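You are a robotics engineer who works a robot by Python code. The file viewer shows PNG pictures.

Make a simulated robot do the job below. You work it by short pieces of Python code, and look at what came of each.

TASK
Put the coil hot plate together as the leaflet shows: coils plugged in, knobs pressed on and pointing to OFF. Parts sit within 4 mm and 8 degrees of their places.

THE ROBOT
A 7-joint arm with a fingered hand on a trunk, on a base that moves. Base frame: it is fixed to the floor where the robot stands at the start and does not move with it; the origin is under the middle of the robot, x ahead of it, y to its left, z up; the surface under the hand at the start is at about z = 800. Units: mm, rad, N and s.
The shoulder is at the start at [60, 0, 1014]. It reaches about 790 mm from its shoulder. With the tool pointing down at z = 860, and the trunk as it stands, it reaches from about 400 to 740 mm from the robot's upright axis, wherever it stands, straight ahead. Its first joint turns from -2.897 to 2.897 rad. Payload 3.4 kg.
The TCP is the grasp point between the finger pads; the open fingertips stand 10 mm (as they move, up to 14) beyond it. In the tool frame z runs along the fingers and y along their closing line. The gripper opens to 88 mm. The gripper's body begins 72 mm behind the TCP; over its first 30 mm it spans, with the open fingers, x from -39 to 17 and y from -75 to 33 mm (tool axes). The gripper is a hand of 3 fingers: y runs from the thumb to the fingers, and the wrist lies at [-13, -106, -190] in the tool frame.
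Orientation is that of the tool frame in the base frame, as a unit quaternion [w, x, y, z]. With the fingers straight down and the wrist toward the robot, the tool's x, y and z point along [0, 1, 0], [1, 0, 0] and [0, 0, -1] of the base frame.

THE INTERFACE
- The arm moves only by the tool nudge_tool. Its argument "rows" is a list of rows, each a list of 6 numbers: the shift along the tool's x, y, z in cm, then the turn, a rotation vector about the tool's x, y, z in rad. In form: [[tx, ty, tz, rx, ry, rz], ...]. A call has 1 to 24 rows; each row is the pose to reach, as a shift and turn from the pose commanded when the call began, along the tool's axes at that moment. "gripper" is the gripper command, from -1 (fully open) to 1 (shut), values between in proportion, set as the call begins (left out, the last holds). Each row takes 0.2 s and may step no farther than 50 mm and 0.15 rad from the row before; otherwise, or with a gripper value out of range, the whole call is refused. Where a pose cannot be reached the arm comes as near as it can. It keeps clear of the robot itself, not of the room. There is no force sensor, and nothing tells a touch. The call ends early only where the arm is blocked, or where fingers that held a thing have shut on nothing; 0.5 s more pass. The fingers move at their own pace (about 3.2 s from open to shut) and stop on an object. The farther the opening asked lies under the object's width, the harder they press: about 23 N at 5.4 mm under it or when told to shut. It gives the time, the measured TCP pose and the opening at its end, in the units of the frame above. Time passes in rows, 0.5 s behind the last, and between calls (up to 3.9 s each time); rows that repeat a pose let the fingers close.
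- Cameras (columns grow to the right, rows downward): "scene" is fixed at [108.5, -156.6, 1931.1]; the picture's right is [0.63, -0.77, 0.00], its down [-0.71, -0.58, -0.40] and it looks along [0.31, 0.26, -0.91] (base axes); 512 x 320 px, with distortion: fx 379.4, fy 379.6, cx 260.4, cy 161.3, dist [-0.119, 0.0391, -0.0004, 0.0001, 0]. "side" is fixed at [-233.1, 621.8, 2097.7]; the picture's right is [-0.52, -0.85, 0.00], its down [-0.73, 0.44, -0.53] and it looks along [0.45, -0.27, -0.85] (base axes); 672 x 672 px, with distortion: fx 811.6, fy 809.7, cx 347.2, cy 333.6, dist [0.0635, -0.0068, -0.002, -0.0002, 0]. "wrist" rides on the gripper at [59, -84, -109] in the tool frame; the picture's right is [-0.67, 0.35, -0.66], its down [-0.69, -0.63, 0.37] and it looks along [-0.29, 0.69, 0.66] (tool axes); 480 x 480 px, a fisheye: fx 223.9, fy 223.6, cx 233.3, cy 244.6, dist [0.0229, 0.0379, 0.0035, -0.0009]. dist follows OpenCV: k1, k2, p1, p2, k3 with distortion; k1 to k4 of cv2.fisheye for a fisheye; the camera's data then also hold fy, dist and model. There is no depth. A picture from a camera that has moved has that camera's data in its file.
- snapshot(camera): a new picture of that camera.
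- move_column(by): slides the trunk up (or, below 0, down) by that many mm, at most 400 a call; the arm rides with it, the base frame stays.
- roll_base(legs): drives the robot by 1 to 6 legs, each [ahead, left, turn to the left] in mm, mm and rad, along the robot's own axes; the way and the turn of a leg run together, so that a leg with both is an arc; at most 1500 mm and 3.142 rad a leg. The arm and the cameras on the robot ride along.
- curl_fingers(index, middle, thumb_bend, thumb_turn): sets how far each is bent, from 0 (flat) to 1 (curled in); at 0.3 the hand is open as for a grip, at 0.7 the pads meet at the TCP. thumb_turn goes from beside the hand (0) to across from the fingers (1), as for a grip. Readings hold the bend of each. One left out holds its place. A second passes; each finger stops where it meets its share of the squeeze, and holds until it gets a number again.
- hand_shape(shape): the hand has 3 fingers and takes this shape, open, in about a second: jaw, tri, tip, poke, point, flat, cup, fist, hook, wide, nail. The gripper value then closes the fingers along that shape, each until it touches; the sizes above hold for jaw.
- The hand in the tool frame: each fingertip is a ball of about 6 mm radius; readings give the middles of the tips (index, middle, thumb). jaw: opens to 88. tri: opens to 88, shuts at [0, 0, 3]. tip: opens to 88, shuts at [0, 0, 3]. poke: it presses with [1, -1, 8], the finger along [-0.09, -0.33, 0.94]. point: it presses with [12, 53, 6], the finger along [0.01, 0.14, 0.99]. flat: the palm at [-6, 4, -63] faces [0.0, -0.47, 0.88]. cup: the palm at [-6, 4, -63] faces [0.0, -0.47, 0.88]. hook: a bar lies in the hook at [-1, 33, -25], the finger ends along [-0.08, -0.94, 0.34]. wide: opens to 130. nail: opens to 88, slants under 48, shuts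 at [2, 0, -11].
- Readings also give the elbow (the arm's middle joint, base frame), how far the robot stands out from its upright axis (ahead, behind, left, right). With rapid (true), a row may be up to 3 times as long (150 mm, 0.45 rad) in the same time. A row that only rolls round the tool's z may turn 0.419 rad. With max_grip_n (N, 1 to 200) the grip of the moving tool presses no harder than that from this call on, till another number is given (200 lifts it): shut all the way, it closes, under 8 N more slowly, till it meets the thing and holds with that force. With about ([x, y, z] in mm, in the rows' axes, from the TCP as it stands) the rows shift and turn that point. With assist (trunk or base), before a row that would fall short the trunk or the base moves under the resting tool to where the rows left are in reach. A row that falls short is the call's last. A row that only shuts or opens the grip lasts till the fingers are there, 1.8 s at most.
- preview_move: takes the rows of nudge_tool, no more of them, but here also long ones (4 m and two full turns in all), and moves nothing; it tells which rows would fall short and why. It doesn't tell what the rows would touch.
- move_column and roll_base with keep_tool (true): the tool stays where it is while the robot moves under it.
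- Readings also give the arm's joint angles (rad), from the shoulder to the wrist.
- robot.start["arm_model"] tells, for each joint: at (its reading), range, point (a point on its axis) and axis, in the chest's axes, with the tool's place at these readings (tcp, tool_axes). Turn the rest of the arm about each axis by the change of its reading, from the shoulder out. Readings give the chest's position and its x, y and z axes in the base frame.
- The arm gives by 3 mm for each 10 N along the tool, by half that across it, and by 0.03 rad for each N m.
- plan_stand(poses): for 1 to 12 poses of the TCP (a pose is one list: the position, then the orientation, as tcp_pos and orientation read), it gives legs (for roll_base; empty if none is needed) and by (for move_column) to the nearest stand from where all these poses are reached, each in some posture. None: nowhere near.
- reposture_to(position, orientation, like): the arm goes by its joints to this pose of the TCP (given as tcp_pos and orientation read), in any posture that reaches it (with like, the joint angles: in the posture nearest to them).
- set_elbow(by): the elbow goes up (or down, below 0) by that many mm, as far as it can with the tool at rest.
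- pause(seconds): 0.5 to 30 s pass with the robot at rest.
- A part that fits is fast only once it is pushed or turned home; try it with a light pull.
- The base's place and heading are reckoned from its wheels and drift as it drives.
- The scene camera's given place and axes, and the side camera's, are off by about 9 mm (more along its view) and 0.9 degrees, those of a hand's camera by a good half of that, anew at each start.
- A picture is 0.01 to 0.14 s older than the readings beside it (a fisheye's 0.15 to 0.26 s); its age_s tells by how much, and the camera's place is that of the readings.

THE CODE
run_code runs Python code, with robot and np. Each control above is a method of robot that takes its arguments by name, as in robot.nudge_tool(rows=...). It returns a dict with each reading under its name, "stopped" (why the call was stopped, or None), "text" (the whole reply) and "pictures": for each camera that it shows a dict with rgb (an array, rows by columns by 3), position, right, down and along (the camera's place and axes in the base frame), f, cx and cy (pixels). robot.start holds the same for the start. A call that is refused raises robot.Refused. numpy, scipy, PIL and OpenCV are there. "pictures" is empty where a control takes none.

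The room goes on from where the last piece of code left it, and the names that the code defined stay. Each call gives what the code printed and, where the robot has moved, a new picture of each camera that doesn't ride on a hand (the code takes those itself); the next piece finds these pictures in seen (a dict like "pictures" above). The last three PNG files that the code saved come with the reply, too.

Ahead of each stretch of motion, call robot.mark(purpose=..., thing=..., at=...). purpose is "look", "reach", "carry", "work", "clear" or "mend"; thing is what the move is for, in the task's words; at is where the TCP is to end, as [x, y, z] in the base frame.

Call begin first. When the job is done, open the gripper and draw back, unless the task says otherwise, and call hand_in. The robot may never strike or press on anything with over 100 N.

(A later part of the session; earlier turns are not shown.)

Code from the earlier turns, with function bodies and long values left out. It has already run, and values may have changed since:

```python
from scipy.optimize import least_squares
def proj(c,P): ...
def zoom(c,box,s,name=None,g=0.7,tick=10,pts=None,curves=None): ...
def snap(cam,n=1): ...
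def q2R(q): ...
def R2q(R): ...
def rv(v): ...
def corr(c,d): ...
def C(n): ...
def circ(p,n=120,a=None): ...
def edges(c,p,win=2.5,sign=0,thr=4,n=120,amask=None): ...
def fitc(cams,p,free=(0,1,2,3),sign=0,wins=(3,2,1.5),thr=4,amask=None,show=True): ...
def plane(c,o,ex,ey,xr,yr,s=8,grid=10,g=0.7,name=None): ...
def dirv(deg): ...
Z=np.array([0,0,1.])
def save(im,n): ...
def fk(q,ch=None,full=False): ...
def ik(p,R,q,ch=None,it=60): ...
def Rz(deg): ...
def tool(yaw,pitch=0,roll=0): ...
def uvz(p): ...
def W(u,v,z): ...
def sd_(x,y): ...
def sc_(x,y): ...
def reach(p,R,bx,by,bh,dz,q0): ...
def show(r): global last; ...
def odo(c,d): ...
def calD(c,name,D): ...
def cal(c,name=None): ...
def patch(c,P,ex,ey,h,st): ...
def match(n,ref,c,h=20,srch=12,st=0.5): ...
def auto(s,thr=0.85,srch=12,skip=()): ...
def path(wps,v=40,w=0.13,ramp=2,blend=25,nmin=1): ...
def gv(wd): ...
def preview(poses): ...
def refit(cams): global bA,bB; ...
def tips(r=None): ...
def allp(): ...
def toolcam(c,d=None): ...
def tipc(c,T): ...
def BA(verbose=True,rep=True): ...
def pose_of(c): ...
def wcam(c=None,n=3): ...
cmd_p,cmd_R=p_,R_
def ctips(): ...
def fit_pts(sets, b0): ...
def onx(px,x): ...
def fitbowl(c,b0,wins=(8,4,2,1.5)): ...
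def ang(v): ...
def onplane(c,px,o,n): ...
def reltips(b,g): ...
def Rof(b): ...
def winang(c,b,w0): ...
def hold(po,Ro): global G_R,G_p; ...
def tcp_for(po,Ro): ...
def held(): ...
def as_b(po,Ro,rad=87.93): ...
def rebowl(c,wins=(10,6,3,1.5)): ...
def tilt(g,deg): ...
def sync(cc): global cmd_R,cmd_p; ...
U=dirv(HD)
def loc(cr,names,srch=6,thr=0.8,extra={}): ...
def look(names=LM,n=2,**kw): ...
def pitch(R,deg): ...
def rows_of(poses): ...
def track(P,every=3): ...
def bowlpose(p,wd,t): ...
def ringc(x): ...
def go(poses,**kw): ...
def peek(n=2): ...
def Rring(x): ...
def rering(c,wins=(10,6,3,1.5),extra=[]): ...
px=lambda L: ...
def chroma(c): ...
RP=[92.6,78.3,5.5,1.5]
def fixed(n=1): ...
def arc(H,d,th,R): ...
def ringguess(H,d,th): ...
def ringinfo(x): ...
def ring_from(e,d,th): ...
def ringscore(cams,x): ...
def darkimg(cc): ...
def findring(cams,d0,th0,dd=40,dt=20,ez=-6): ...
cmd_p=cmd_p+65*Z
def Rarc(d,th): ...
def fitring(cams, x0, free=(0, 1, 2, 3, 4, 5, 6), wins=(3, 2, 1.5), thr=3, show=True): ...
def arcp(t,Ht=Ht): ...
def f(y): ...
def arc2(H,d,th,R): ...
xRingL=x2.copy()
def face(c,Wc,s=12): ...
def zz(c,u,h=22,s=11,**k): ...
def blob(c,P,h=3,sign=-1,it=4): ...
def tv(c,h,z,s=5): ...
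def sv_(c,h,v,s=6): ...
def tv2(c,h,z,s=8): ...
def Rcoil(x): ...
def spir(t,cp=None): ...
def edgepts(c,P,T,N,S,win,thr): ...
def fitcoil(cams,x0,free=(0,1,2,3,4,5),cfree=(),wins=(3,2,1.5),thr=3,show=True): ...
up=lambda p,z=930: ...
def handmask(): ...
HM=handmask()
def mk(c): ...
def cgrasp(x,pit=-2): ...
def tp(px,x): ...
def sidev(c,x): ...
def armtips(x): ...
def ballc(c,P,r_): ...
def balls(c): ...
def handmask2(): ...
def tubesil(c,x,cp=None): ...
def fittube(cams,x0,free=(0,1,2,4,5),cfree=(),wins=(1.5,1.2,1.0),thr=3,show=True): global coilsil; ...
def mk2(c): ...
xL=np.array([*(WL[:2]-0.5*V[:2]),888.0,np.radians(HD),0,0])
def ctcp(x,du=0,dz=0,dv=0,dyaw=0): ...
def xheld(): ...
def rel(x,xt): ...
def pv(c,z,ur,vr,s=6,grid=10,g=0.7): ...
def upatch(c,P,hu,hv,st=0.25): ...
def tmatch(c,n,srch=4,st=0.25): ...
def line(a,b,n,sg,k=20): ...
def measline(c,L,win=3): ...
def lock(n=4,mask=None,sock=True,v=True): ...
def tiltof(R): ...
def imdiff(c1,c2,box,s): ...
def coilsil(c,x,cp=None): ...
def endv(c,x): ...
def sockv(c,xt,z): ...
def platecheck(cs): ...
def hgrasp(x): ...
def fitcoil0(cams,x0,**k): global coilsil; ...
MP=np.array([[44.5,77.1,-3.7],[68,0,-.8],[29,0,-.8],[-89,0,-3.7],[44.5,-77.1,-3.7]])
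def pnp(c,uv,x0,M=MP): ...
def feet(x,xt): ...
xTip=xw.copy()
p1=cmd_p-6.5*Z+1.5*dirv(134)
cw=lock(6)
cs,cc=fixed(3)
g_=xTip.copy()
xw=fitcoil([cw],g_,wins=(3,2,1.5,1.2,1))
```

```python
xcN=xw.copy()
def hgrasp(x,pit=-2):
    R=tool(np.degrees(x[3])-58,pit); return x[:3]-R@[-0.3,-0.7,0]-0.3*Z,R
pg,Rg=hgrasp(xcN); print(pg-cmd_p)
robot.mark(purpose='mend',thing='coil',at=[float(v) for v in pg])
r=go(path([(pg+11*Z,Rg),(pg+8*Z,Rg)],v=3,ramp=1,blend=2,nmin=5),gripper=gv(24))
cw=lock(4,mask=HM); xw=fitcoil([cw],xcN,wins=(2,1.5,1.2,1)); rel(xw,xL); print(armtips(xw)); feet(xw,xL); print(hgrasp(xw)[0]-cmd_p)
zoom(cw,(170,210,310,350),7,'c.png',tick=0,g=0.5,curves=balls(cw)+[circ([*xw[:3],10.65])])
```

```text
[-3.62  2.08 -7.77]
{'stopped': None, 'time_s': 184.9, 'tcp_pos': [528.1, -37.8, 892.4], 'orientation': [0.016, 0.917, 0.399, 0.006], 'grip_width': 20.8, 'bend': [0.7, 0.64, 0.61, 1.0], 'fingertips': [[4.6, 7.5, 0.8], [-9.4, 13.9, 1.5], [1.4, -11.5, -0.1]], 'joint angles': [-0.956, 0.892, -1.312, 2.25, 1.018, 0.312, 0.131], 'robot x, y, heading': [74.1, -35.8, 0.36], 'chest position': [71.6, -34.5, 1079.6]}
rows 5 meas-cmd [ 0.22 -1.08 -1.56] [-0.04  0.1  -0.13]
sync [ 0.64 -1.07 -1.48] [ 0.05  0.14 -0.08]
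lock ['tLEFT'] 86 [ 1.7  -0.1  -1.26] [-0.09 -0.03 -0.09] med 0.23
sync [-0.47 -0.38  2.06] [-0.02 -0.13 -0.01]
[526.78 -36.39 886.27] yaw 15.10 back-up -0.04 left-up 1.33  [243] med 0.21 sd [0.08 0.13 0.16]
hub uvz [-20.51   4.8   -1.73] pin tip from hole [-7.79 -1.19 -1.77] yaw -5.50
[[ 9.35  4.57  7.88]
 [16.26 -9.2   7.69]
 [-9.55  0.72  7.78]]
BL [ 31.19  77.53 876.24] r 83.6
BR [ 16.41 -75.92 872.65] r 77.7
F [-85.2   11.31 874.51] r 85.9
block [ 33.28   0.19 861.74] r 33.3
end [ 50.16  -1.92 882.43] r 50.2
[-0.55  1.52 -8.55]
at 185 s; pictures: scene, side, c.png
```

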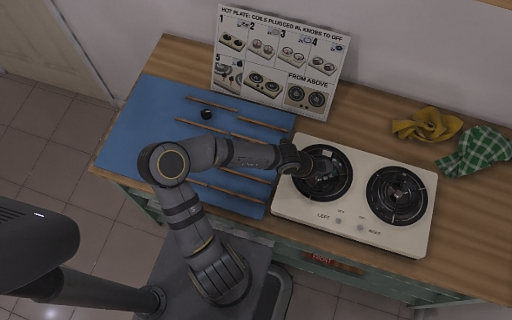

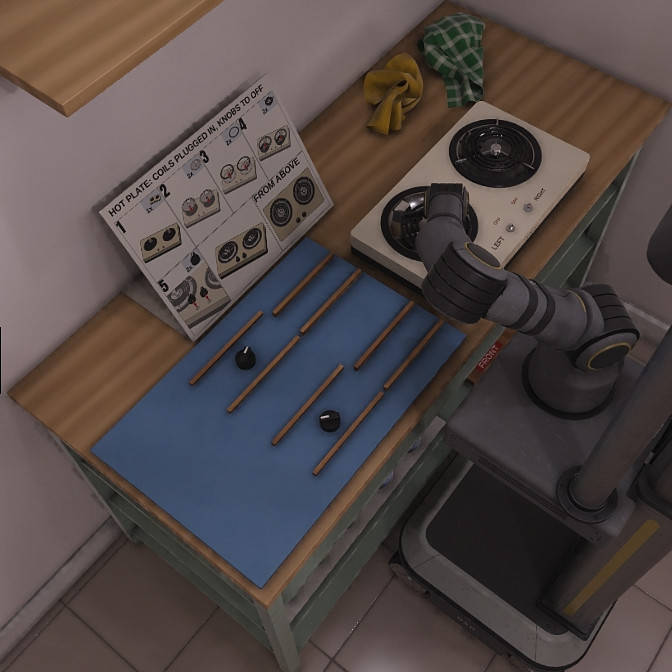

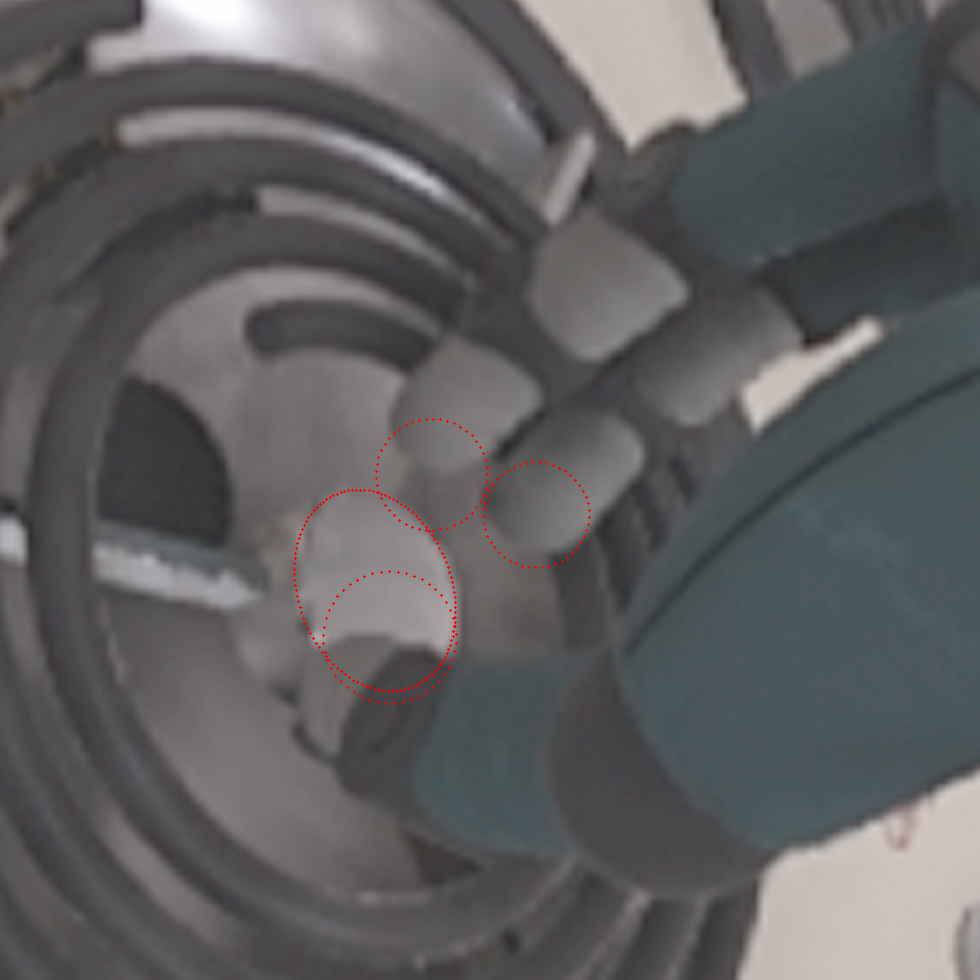

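```python
xcN=xw.copy(); pg,Rg=hgrasp(xcN)
r=go([(pg+5.5*Z,Rg),(pg+3*Z,Rg),(pg+2*Z,Rg),(pg+2*Z,Rg)])
cw=lock(4,mask=HM); xw=fitcoil([cw],xcN,wins=(2,1.5,1.2,1)); rel(xw,xL); print(armtips(xw)); print('hub in tool',cmd_R.T@(xw[:3]-cmd_p)); print(hgrasp(xw)[0]-cmd_p)
zoom(cw,(170,210,310,350),7,'c.png',tick=0,g=0.5,curves=balls(cw)+[circ([*xw[:3],10.65])])
```

```text
{'stopped': None, 'time_s': 186.4, 'tcp_pos': [525.9, -35.3, 888.0], 'orientation': [0.02, 0.916, 0.4, 0.007], 'grip_width': 23.2, 'bend': [0.59, 0.62, 0.6, 1.0], 'fingertips': [[5.2, 18.1, 3.3], [-8.8, 15.6, 1.8], [0.3, -16.2, 2.5]], 'joint angles': [-0.955, 0.897, -1.293, 2.25, 1.026, 0.295, 0.136], 'robot x, y, heading': [74.1, -35.8, 0.36], 'chest position': [71.6, -34.4, 1079.7]}
rows 4 meas-cmd [-1.6   1.35  0.01] [-0.42 -0.19  0.08]
sync [-0.77  1.32 -0.09] [-0.31 -0.06 -0.04]
lock ['tLEFT'] 86 [ 0.6  -1.35  0.25] [-0.05 -0.01  0.01] med 0.19
sync [ 1.32 -0.52  0.83] [-0.02 -0.03  0.04]
[527.75 -36.86 886.31] yaw 14.87 back-up -0.34 left-up 1.52  [235] med 0.22 sd [0.08 0.14 0.16]
hub uvz [-19.78   4.03  -1.69] pin tip from hole [-7.17 -2.16 -2.08] yaw -5.73
[[ 17.5    6.83   0.23]
 [ 15.45  -7.24   1.73]
 [-16.56   0.59  -1.17]]
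hub in tool [-0.94  0.37  2.44]
[ 0.41 -1.27 -2.69]
at 186 s; pictures: scene, side, c.png
```

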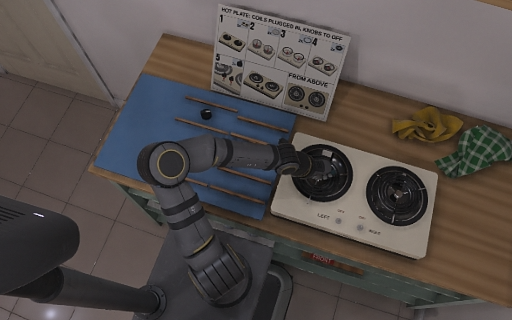

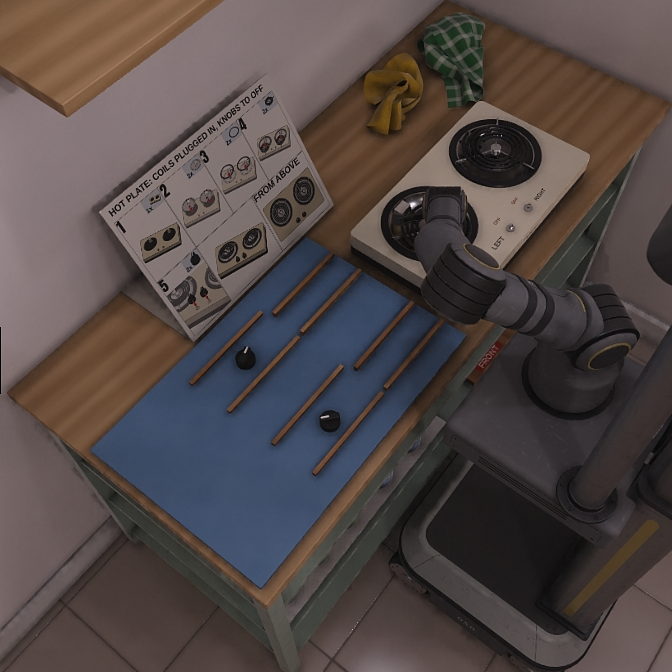

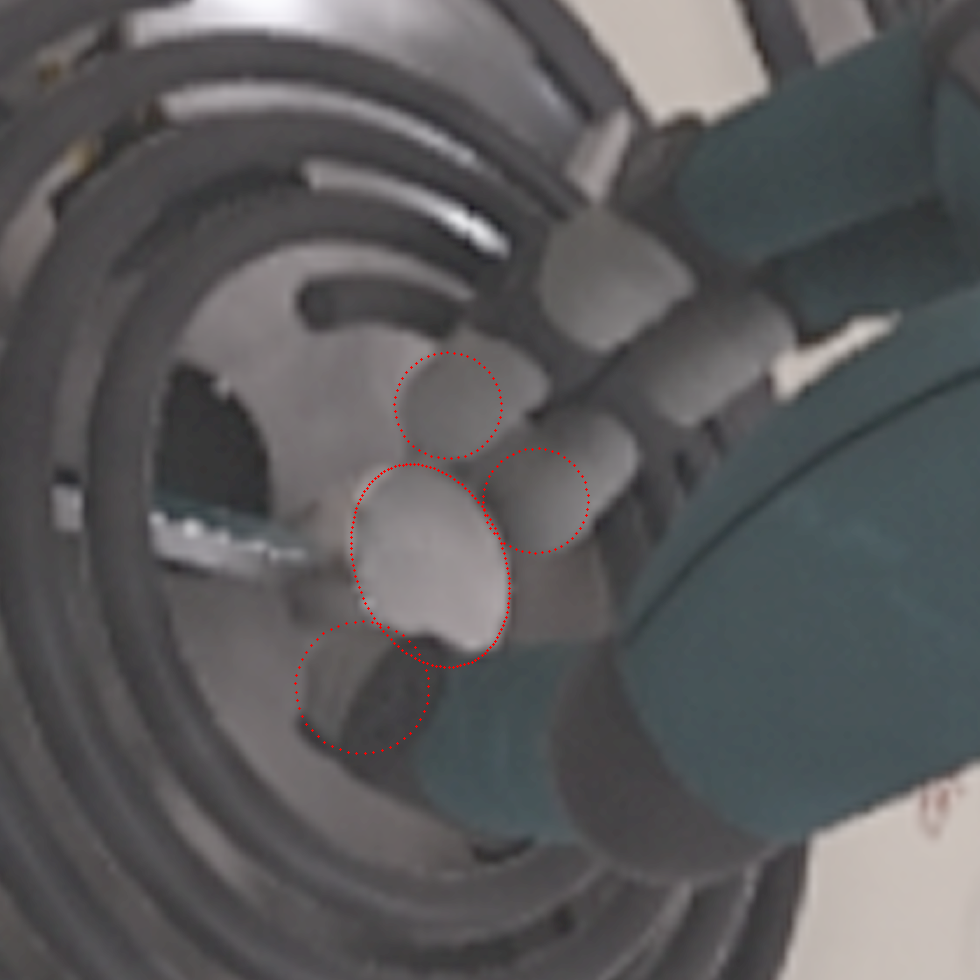

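```python
Rn=pitch(cmd_R,2.5)
piv=np.array([0,-17,2]); pn=cmd_p+cmd_R@piv-Rn@piv-1.8*Z-0.8*cmd_R[:,0]
r=go([(pn,Rn)])
r=go([(pn-1.2*Z,Rn),(pn-1.5*Z,Rn),(pn-1.5*Z,Rn)],gripper=1,max_grip_n=2)
cw=lock(4); xw=fitcoil([cw],xw,wins=(2,1.5,1.2,1)); rel(xw,xL); print(armtips(xw)); print('hub in tool',cmd_R.T@(xw[:3]-cmd_p)); feet(xw,xL)
nom=lambda x:np.array([(Rcoil(x)@Rz(-60)).T@(cmd_p+cmd_R@t-x[:3]) for t in np.array([[5.2,13.5,3],[-9.2,13.5,2.8],[0,-14.5,2.3]])])
print(nom(xw))
zoom(cw,(200,245,280,325),12,'c.png',tick=0,g=0.5,curves=balls(cw)+[circ([*xw[:3],10.65])],pts=ctips())
```

```text
{'stopped': None, 'time_s': 187.2, 'tcp_pos': [528.2, -35.9, 888.4], 'orientation': [0.005, 0.916, 0.401, 0.003], 'grip_width': 22.6, 'bend': [0.59, 0.62, 0.6, 1.0], 'fingertips': [[5.2, 18.1, 3.3], [-8.7, 15.0, 1.7], [0.1, -18.0, 3.0]], 'joint angles': [-0.925, 0.874, -1.288, 2.236, 1.019, 0.314, 0.115], 'robot x, y, heading': [74.1, -35.8, 0.36], 'chest position': [71.6, -33.7, 1079.4]}
rows 1 meas-cmd [0.62 0.6  2.21] [-0.39 -0.82  0.2 ]
{'stopped': None, 'time_s': 188.2, 'tcp_pos': [528.2, -36.0, 886.7], 'orientation': [0.007, 0.916, 0.402, 0.004], 'grip_width': 18.3, 'bend': [0.63, 0.65, 0.62, 1.0], 'fingertips': [[4.7, 13.8, 3.4], [-8.8, 12.7, 2.4], [-0.2, -15.6, 3.0]], 'joint angles': [-0.92, 0.869, -1.279, 2.239, 1.023, 0.305, 0.11], 'robot x, y, heading': [74.1, -35.8, 0.36], 'chest position': [71.7, -33.7, 1079.4]}
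rows 3 meas-cmd [0.62 0.5  2.01] [-0.56 -1.01  0.3 ]
sync [ 0.9  -0.37  2.41] [-0.42 -0.95  0.35]
lock ['tLEFT'] 88 [ 0.81 -0.17 -1.46] [ 0.05  0.12 -0.08] med 0.33
sync [-0.54  0.7   1.27] [ 0.15 -0.01 -0.04]
[527.16 -36.92 886.28] yaw 14.72 back-up -0.39 left-up 0.99  [272] med 0.28 sd [0.07 0.11 0.15]
hub uvz [-20.35   4.18  -1.72] pin tip from hole [-7.8  -2.35 -2.18] yaw -5.88
[[ 13.64   6.43  -0.89]
 [ 13.15  -7.11   0.06]
 [-15.49   0.16  -1.38]]
hub in tool [-1.08 -0.1   2.09]
BL [ 31.76  76.51 875.51] r 82.8
BR [ 15.96 -76.85 872.83] r 78.5
F [-85.06  11.04 874.92] r 85.8
block [ 33.24  -0.91 861.41] r 33.3
end [ 50.26  -3.02 881.99] r 50.3
[[ 13.31   6.91  -0.5 ]
 [ 13.98  -7.47  -0.31]
 [-14.43   0.41  -0.65]]
at 188 s; pictures: scene, side, c.png
```

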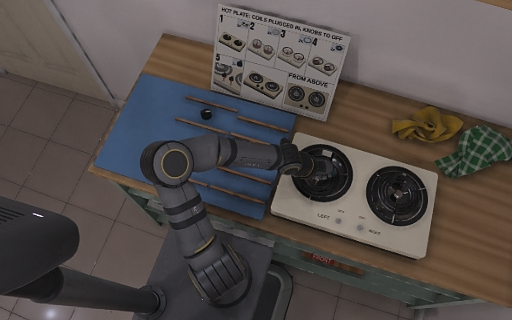

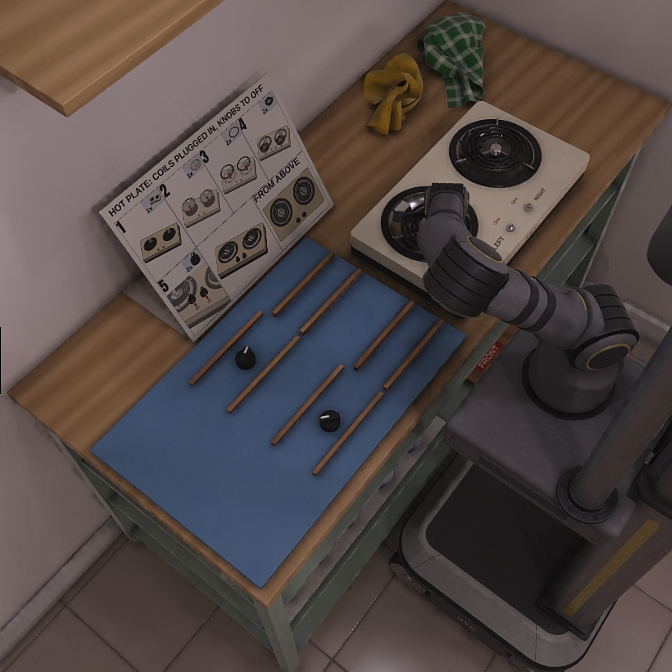

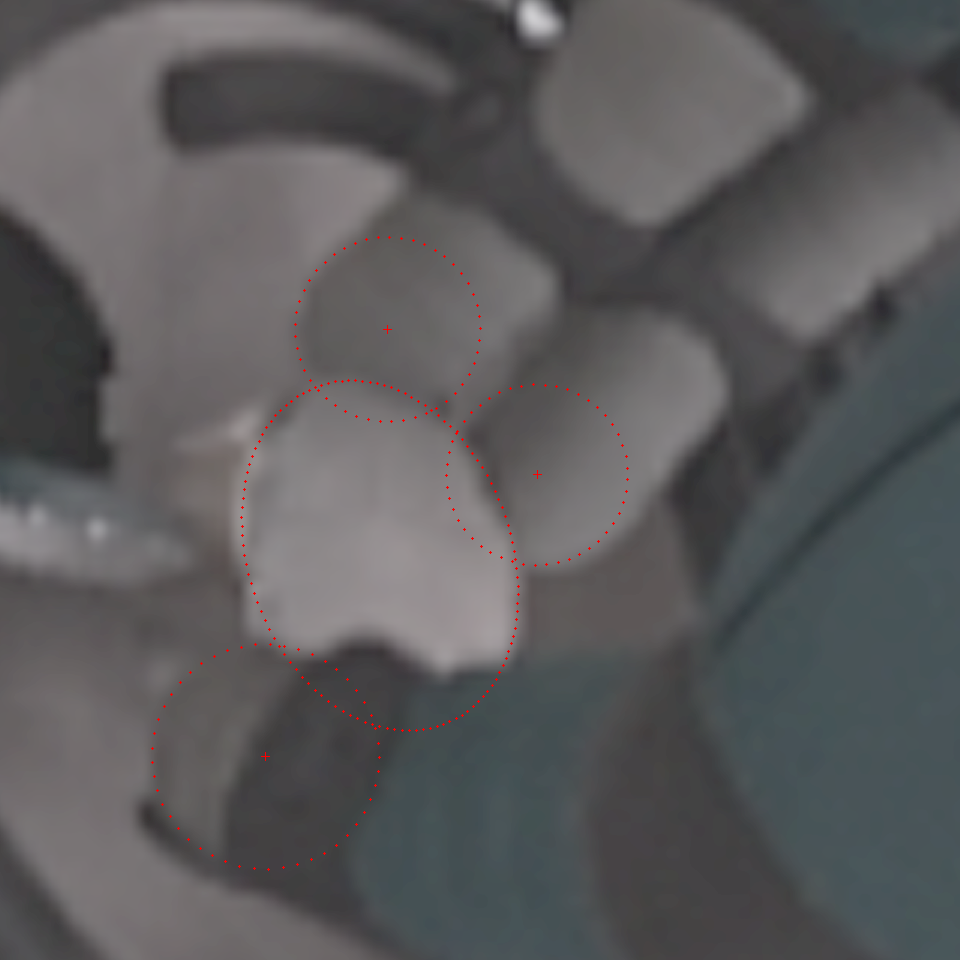

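```python
Rn=pitch(cmd_R,-3)
piv=np.array([-1.8,13.5,3]); pn=cmd_p+cmd_R@piv-Rn@piv
r=go([(pn,Rn)])
r=go([(pn,Rn)]+[(pn+k*Z,Rn) for k in (3,6,8.5,9.5,9.5)],gripper=1,max_grip_n=15)
cw=lock(4); g_=xw.copy(); g_[2]+=4; xw=fitcoil0([cw],g_,wins=(5,3,2,1.5)); xw=fitcoil([cw],xw,wins=(2,1.5,1.2,1)); rel(xw,xL); print(armtips(xw)); print('hub in tool',cmd_R.T@(xw[:3]-cmd_p)); feet(xw,xL); print(nom(xw))
zoom(cw,(90,160,310,420),4.4,'c.png',tick=0,g=0.5,curves=[coilsil(cw,xw)[0]])
```

```text
{'stopped': None, 'time_s': 189.0, 'tcp_pos': [527.6, -36.7, 886.2], 'orientation': [0.027, 0.916, 0.401, 0.01], 'grip_width': 18.6, 'bend': [0.62, 0.64, 0.62, 1.0], 'fingertips': [[4.9, 15.0, 2.9], [-8.2, 13.5, 1.4], [0.5, -15.9, 2.9]], 'joint angles': [-0.953, 0.892, -1.278, 2.26, 1.035, 0.262, 0.131], 'robot x, y, heading': [74.1, -35.8, 0.36], 'chest position': [71.8, -33.7, 1079.3]}
rows 1 meas-cmd [-0.25 -0.61 -1.45] [-0.08  0.6  -0.11]
{'stopped': None, 'time_s': 190.5, 'tcp_pos': [524.9, -36.8, 889.0], 'orientation': [0.023, 0.917, 0.399, 0.008], 'grip_width': 16.3, 'bend': [0.64, 0.64, 0.62, 1.0], 'fingertips': [[5.6, 13.5, 2.3], [-9.0, 12.8, 2.0], [-0.4, -14.2, 1.9]], 'joint angles': [-0.972, 0.892, -1.302, 2.265, 1.023, 0.286, 0.141], 'robot x, y, heading': [74.0, -35.8, 0.36], 'chest position': [73.0, -35.3, 1078.7]}
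rows 6 meas-cmd [-2.95 -0.71 -8.15] [ 0.26  0.99 -0.37]
sync [-2.53 -0.42 -7.48] [ 0.45  1.07 -0.38]
lock ['tLEFT'] 85 [-0.39 -0.6   0.02] [-0.03  0.    0.01] med 0.3
sync [ 0.72  0.31 -0.02] [-0.01 -0.01  0.03]
[525.09 -38.06 888.36] yaw 14.46 back-up 0.93 left-up 3.25  [167] med 0.29 sd [0.08 0.12 0.14]
[525.57 -38.09 887.81] yaw 14.69 back-up 1.12 left-up 3.36  [256] med 0.22 sd [0.08 0.14 0.15]
hub uvz [-22.24   3.64  -0.19] pin tip from hole [-9.14 -2.26  1.15] yaw -5.91
[[ 12.32   7.82   0.3 ]
 [ 12.18  -6.76   1.27]
 [-15.05   0.63  -1.34]]
hub in tool [-1.7   0.87  1.9 ]
BL [ 30.19  76.25 881.42] r 82.0
BR [ 14.42 -76.87 872.37] r 78.2
F [-86.58  11.04 874.76] r 87.3
block [ 32.08  -0.58 864.41] r 32.1
end [ 48.46  -3.5  885.4 ] r 48.6
[[ 12.39   7.39  -0.38]
 [ 12.95  -6.97   0.54]
 [-15.33   1.    -1.79]]
at 191 s; pictures: scene, side, c.png
```

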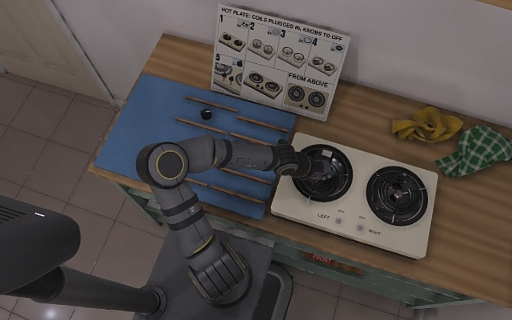

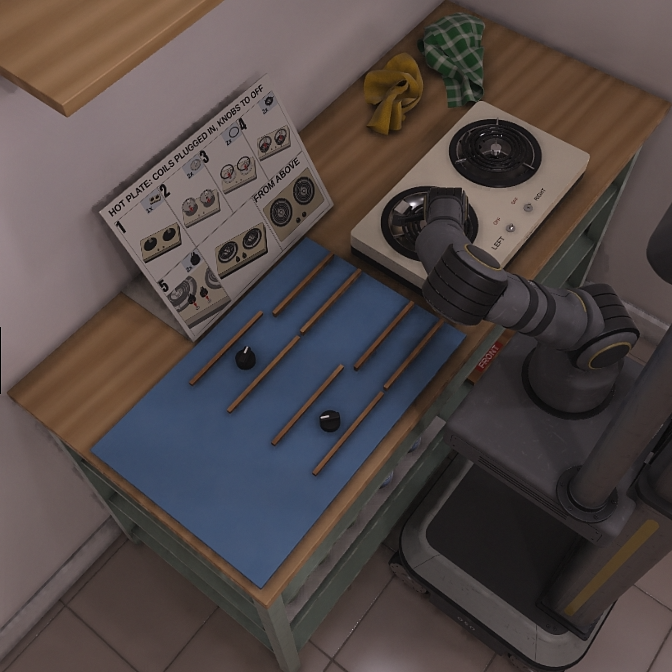

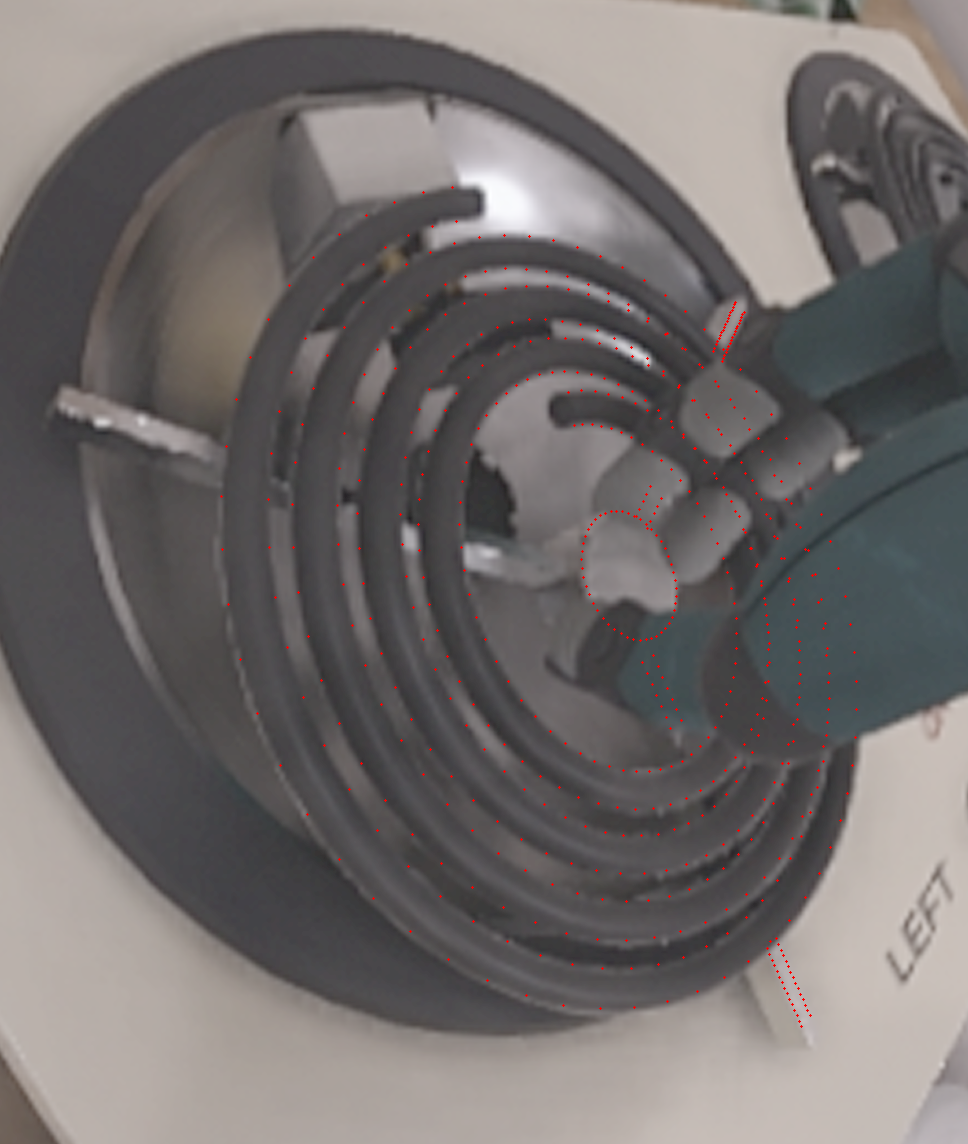

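```python
hold(xw[:3],Rcoil(xw)); yw=np.degrees(xw[3])
Ro=Rz(yw)@rv(np.radians(1.5)*np.cross(dirv(-70),Z)); print(Ro@(89*dirv(-60)))
p1,R1=tcp_for(np.array([xw[0],xw[1],891.0]),Ro)
r=go(path([(p1,R1)],v=2,w=0.04,ramp=1,nmin=4))
cw=lock(4); xw=fitcoil0([cw],xheld(),wins=(5,3,2,1.5)); xw=fitcoil([cw],xw,wins=(2,1.5,1.2,1)); rel(xw,xL); print(armtips(xw)); print('hub in tool',cmd_R.T@(xw[:3]-cmd_p)); feet(xw,xL); print(nom(xw))
zoom(cw,(90,160,310,420),4.4,'c.png',tick=0,g=0.5,curves=[coilsil(cw,xw)[0]])
```

```text
[ 62.57 -63.25   2.29]
{'stopped': None, 'time_s': 191.8, 'tcp_pos': [527.5, -36.1, 895.2], 'orientation': [0.062, 0.916, 0.397, -0.002], 'grip_width': 15.9, 'bend': [0.64, 0.65, 0.62, 1.0], 'fingertips': [[5.6, 13.5, 2.3], [-9.0, 12.8, 2.0], [-0.4, -14.2, 1.9]], 'joint angles': [-1.04, 1.011, -1.346, 2.255, 0.993, 0.319, 0.225], 'robot x, y, heading': [74.1, -35.8, 0.36], 'chest position': [73.0, -35.2, 1078.7]}
rows 4 meas-cmd [ 1.48 -0.05  2.51] [ 0.03 -0.19 -0.21]
sync [ 1.92 -0.5   2.16] [-0.01 -0.02  0.  ]
lock ['tLEFT'] 81 [-1.   -0.44  2.05] [ 0.27  0.01 -0.04] med 0.49
sync [ 0.64 -0.78 -1.95] [ 0.09  0.15 -0.21]
[527.82 -39.12 891.79] yaw 14.25 back-up 0.51 left-up 0.02  [158] med 0.22 sd [0.09 0.12 0.12]
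[527.81 -38.81 891.95] yaw 13.54 back-up 0.51 left-up 0.31  [273] med 0.22 sd [0.06 0.11 0.11]
hub uvz [-20.41   2.18   3.95] pin tip from hole [-7.74 -5.98  4.54] yaw -7.06
[[ 12.79   7.87  -0.27]
 [ 12.87  -6.7    0.92]
 [-14.41   0.2   -2.44]]
hub in tool [-1.55  0.34  1.09]
BL [ 33.34  73.27 880.96] r 80.5
BR [ 14.39 -79.76 880.13] r 81.0
F [-84.8   10.22 879.58] r 85.4
block [ 33.41  -4.36 867.93] r 33.7
end [ 50.09  -6.54 888.78] r 50.5
[[ 12.89   7.43  -0.94]
 [ 13.67  -6.9    0.22]
 [-14.68   0.55  -2.9 ]]
at 192 s; pictures: scene, side, c.png
```

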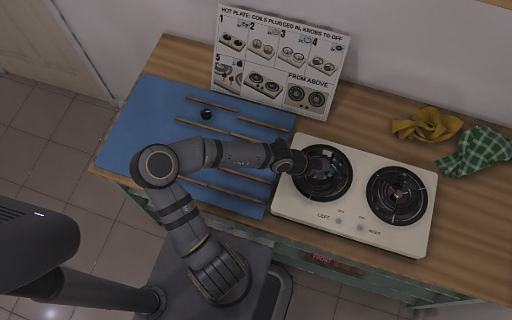

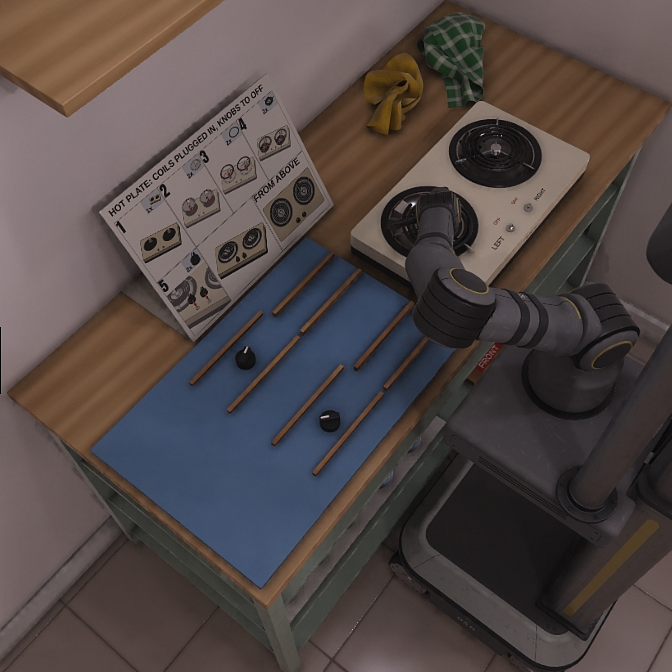

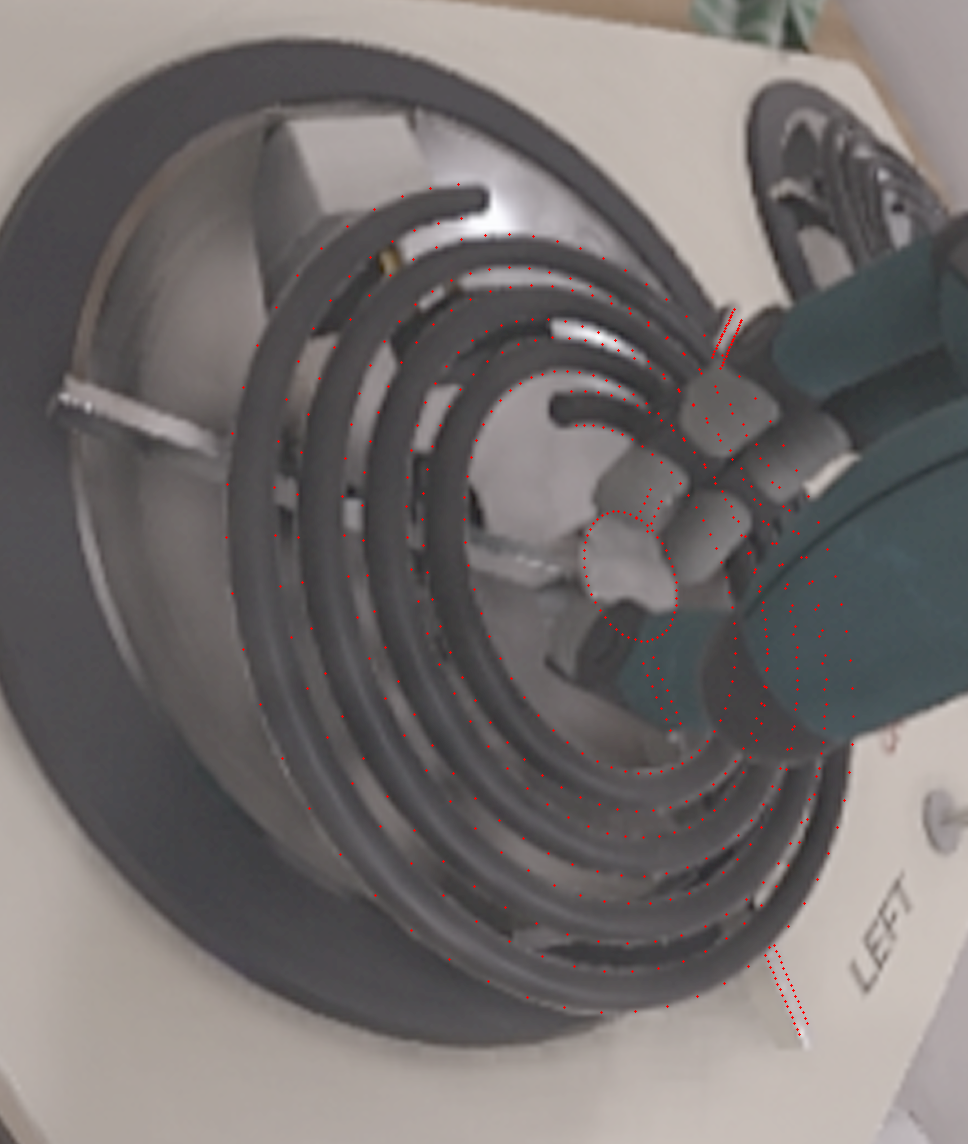

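```python
xw[3]=np.radians(13.9); hold(xw[:3],Rcoil(xw))
cmd_p=cmd_p+0.8*Z
p1,R1=ctcp(xL,-17.5,0.6)
robot.mark(purpose='carry',thing='coil',at=[float(v) for v in p1])
r=go(path([(p1+3*Z-1*U,R1),(p1,R1)],v=2.5,w=0.06,ramp=2,blend=1.5))
cw=lock(6)
x_=fitcoil0([cw],xheld(),wins=(3,2,1.5)); rel(x_,xL)
xw=fitcoil([cw],x_,wins=(2,1.5,1.2,1)); rel(xw,xL); rel(xheld(),xL); feet(xw,xL); print(nom(xw))
save(np.vstack([np.hstack([endv(cw,xw),sockv(cw,xL,877)]),np.hstack([sockv(cw,xL,869.4),sockv(cw,xL,887.2)])]),'a.png')
zoom(cw,(70,150,330,420),3.7,'c.png',tick=0,g=0.5)
```

```text
{'stopped': None, 'time_s': 193.3, 'tcp_pos': [530.8, -36.2, 890.6], 'orientation': [0.065, 0.891, 0.45, -0.004], 'grip_width': 15.9, 'bend': [0.64, 0.65, 0.62, 1.0], 'fingertips': [[5.6, 13.5, 2.3], [-9.0, 12.8, 2.0], [-0.4, -14.2, 1.9]], 'joint angles': [-0.962, 0.841, -1.253, 2.283, 0.988, 0.155, 0.045], 'robot x, y, heading': [74.1, -35.8, 0.36], 'chest position': [73.1, -35.3, 1078.7]}
rows 6 meas-cmd [-1.09  2.05  1.06] [-0.13 -0.27 -0.01]
sync [-1.96  1.91  0.72] [-0.01 -0.13  0.21]
lock ['tLEFT', 'tOFFL', 'tRIGHT'] 84 [ 1.21 -0.31 -0.43] [-0.03  0.03 -0.08] med 0.3
sync [ 0.01 -0.35  1.18] [ 0.05 -0.07 -0.01]
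[529.49 -38.6  890.28] yaw 21.09 back-up 0.23 left-up -0.38  [166] med 0.25 sd [0.12 0.12 0.12]
hub uvz [-18.76   1.78   2.28] pin tip from hole [-5.68  2.23  2.55] yaw 0.49
[529.67 -38.63 889.72] yaw 21.19 back-up 0.71 left-up 0.08  [275] med 0.21 sd [0.06 0.12 0.12]
hub uvz [-18.6    1.7    1.72] pin tip from hole [-5.38  2.42  2.55] yaw 0.59
hub uvz [-18.77   2.14   2.5 ] pin tip from hole [-5.7   2.37  2.74] yaw 0.20
BL [ 25.24  79.27 878.57] r 83.2
BR [ 26.84 -74.92 878.37] r 79.6
F [-83.45   1.04 877.12] r 83.5
block [ 35.7    2.29 865.89] r 35.8
end [ 52.44   2.44 886.79] r 52.5
[[ 12.52   7.35  -0.25]
 [ 13.11  -6.99   1.02]
 [-15.15   0.82  -2.08]]
at 193 s; pictures: scene, side, a.png, c.png
```

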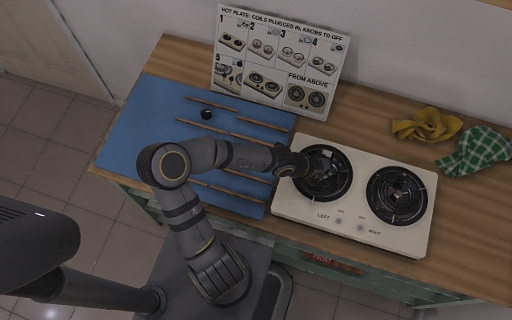

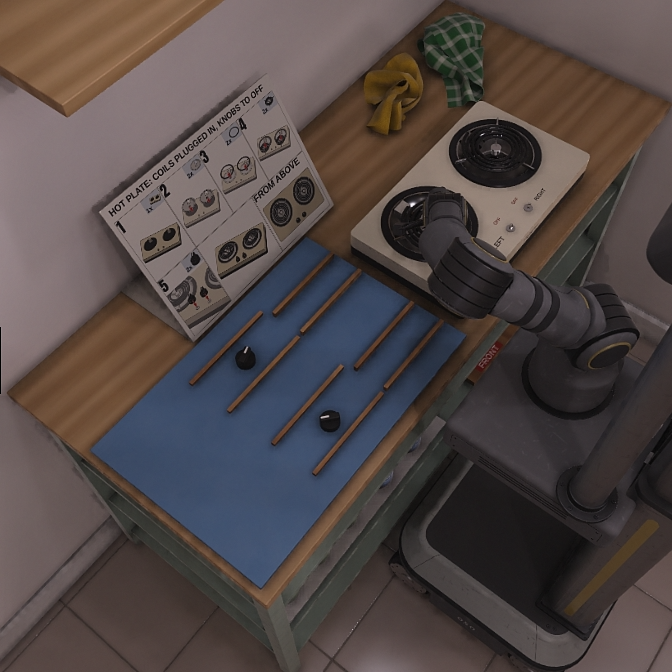

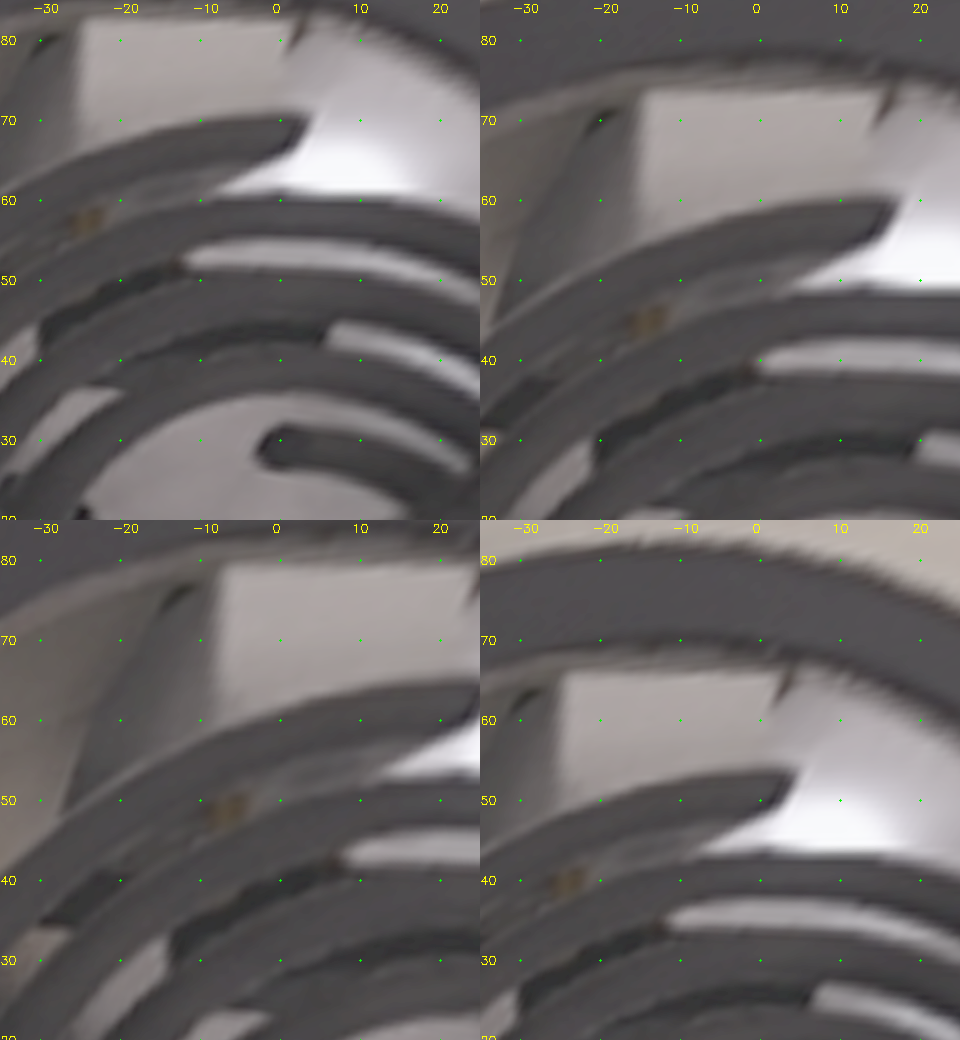

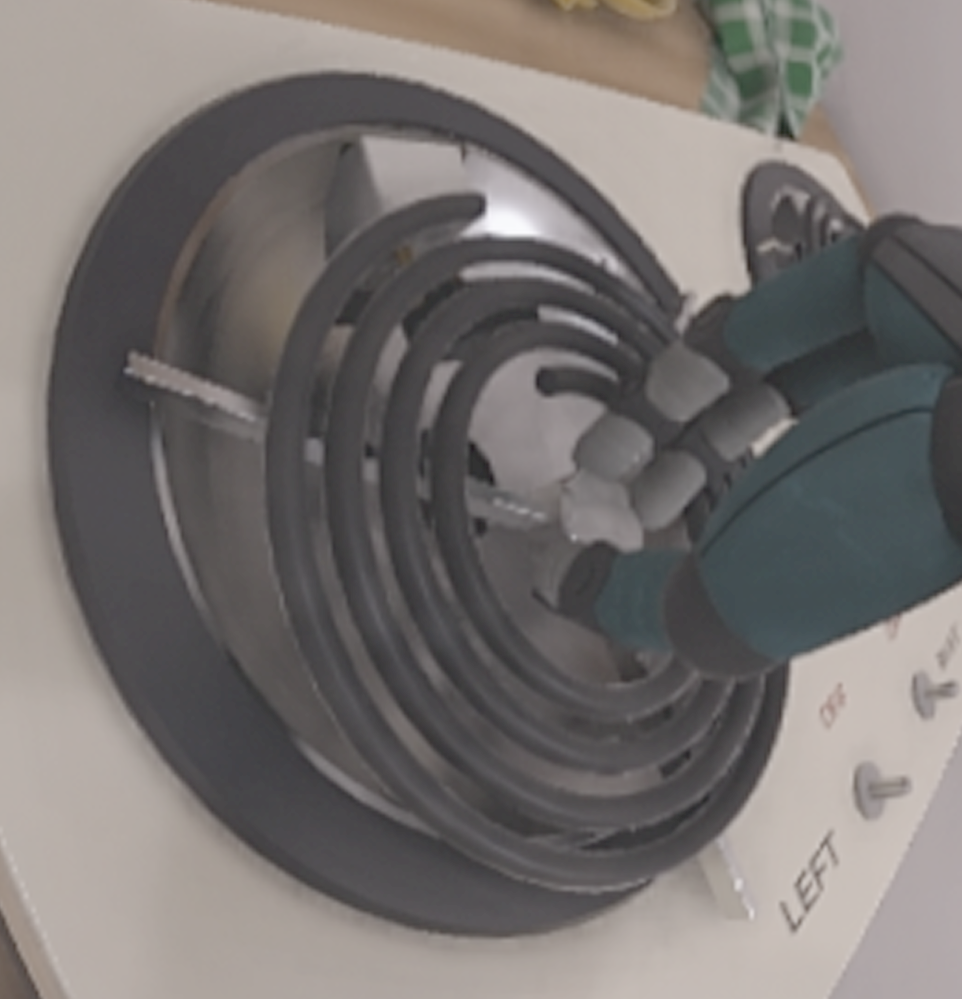

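```python
xm=(xw+x_)/2; hold(xm[:3],Rcoil(xm))
p1,R1=ctcp(xL,-16,-0.1)
r=go([(p1+1*Z-1*U,R1),(p1,R1),(p1,R1)])
cw=lock(6)
x_=fitcoil0([cw],xheld(),wins=(3,2,1.5)); rel(x_,xL)
xw=fitcoil([cw],x_,wins=(2,1.5,1.2,1)); rel(xw,xL); rel(xheld(),xL); feet(xw,xL); print(nom(xw))
save(np.vstack([np.hstack([endv(cw,xw),sockv(cw,xL,877)]),np.hstack([sockv(cw,xL,869.4),sockv(cw,xL,887.2)])]),'a.png')
```

```text
{'stopped': None, 'time_s': 194.3, 'tcp_pos': [535.1, -37.7, 887.1], 'orientation': [0.061, 0.893, 0.447, -0.009], 'grip_width': 15.9, 'bend': [0.64, 0.67, 0.63, 1.0], 'fingertips': [[5.6, 13.5, 2.3], [-10.8, 12.0, 0.9], [-0.4, -14.2, 1.9]], 'joint angles': [-0.941, 0.873, -1.248, 2.251, 0.986, 0.188, 0.059], 'robot x, y, heading': [74.1, -35.8, 0.36], 'chest position': [73.0, -35.3, 1078.7]}
rows 3 meas-cmd [ 2.01 -0.32 -2.24] [ 0.01  0.14 -0.11]
sync [ 1.69 -0.1  -1.64] [-0.06  0.3   0.03]
lock ['tLEFT', 'tOFFL', 'tRIGHT'] 82 [ 1.31  0.73 -1.61] [-0.02  0.1  -0.13] med 0.38
sync [-1.4   0.34  1.37] [ 0.14 -0.09 -0.02]
[533.09 -39.16 887.35] yaw 20.57 back-up 0.20 left-up -0.16  [167] med 0.21 sd [0.07 0.12 0.13]
hub uvz [-15.58  -0.01  -0.65] pin tip from hole [-2.52 -0.1  -0.41] yaw -0.03
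[533.21 -39.17 886.9 ] yaw 20.60 back-up 0.68 left-up 0.11  [266] med 0.20 sd [0.07 0.11 0.11]
hub uvz [-15.48  -0.06  -1.1 ] pin tip from hole [-2.26 -0.02 -0.31] yaw 0.00
hub uvz [-15.64   0.13  -0.36] pin tip from hole [-2.7   0.19 -0.56] yaw 0.01
BL [ 29.16  77.06 875.77] r 82.4
BR [ 29.16 -77.14 875.48] r 82.5
F [-80.33  -0.04 874.33] r 80.3
block [ 38.81  -0.01 863.04] r 38.8
end [ 55.56  -0.05 883.94] r 55.6
[[ 12.35   7.35   0.04]
 [ 12.96  -6.97   1.41]
 [-15.33   0.79  -1.48]]
at 194 s; pictures: scene, side, a.png
```

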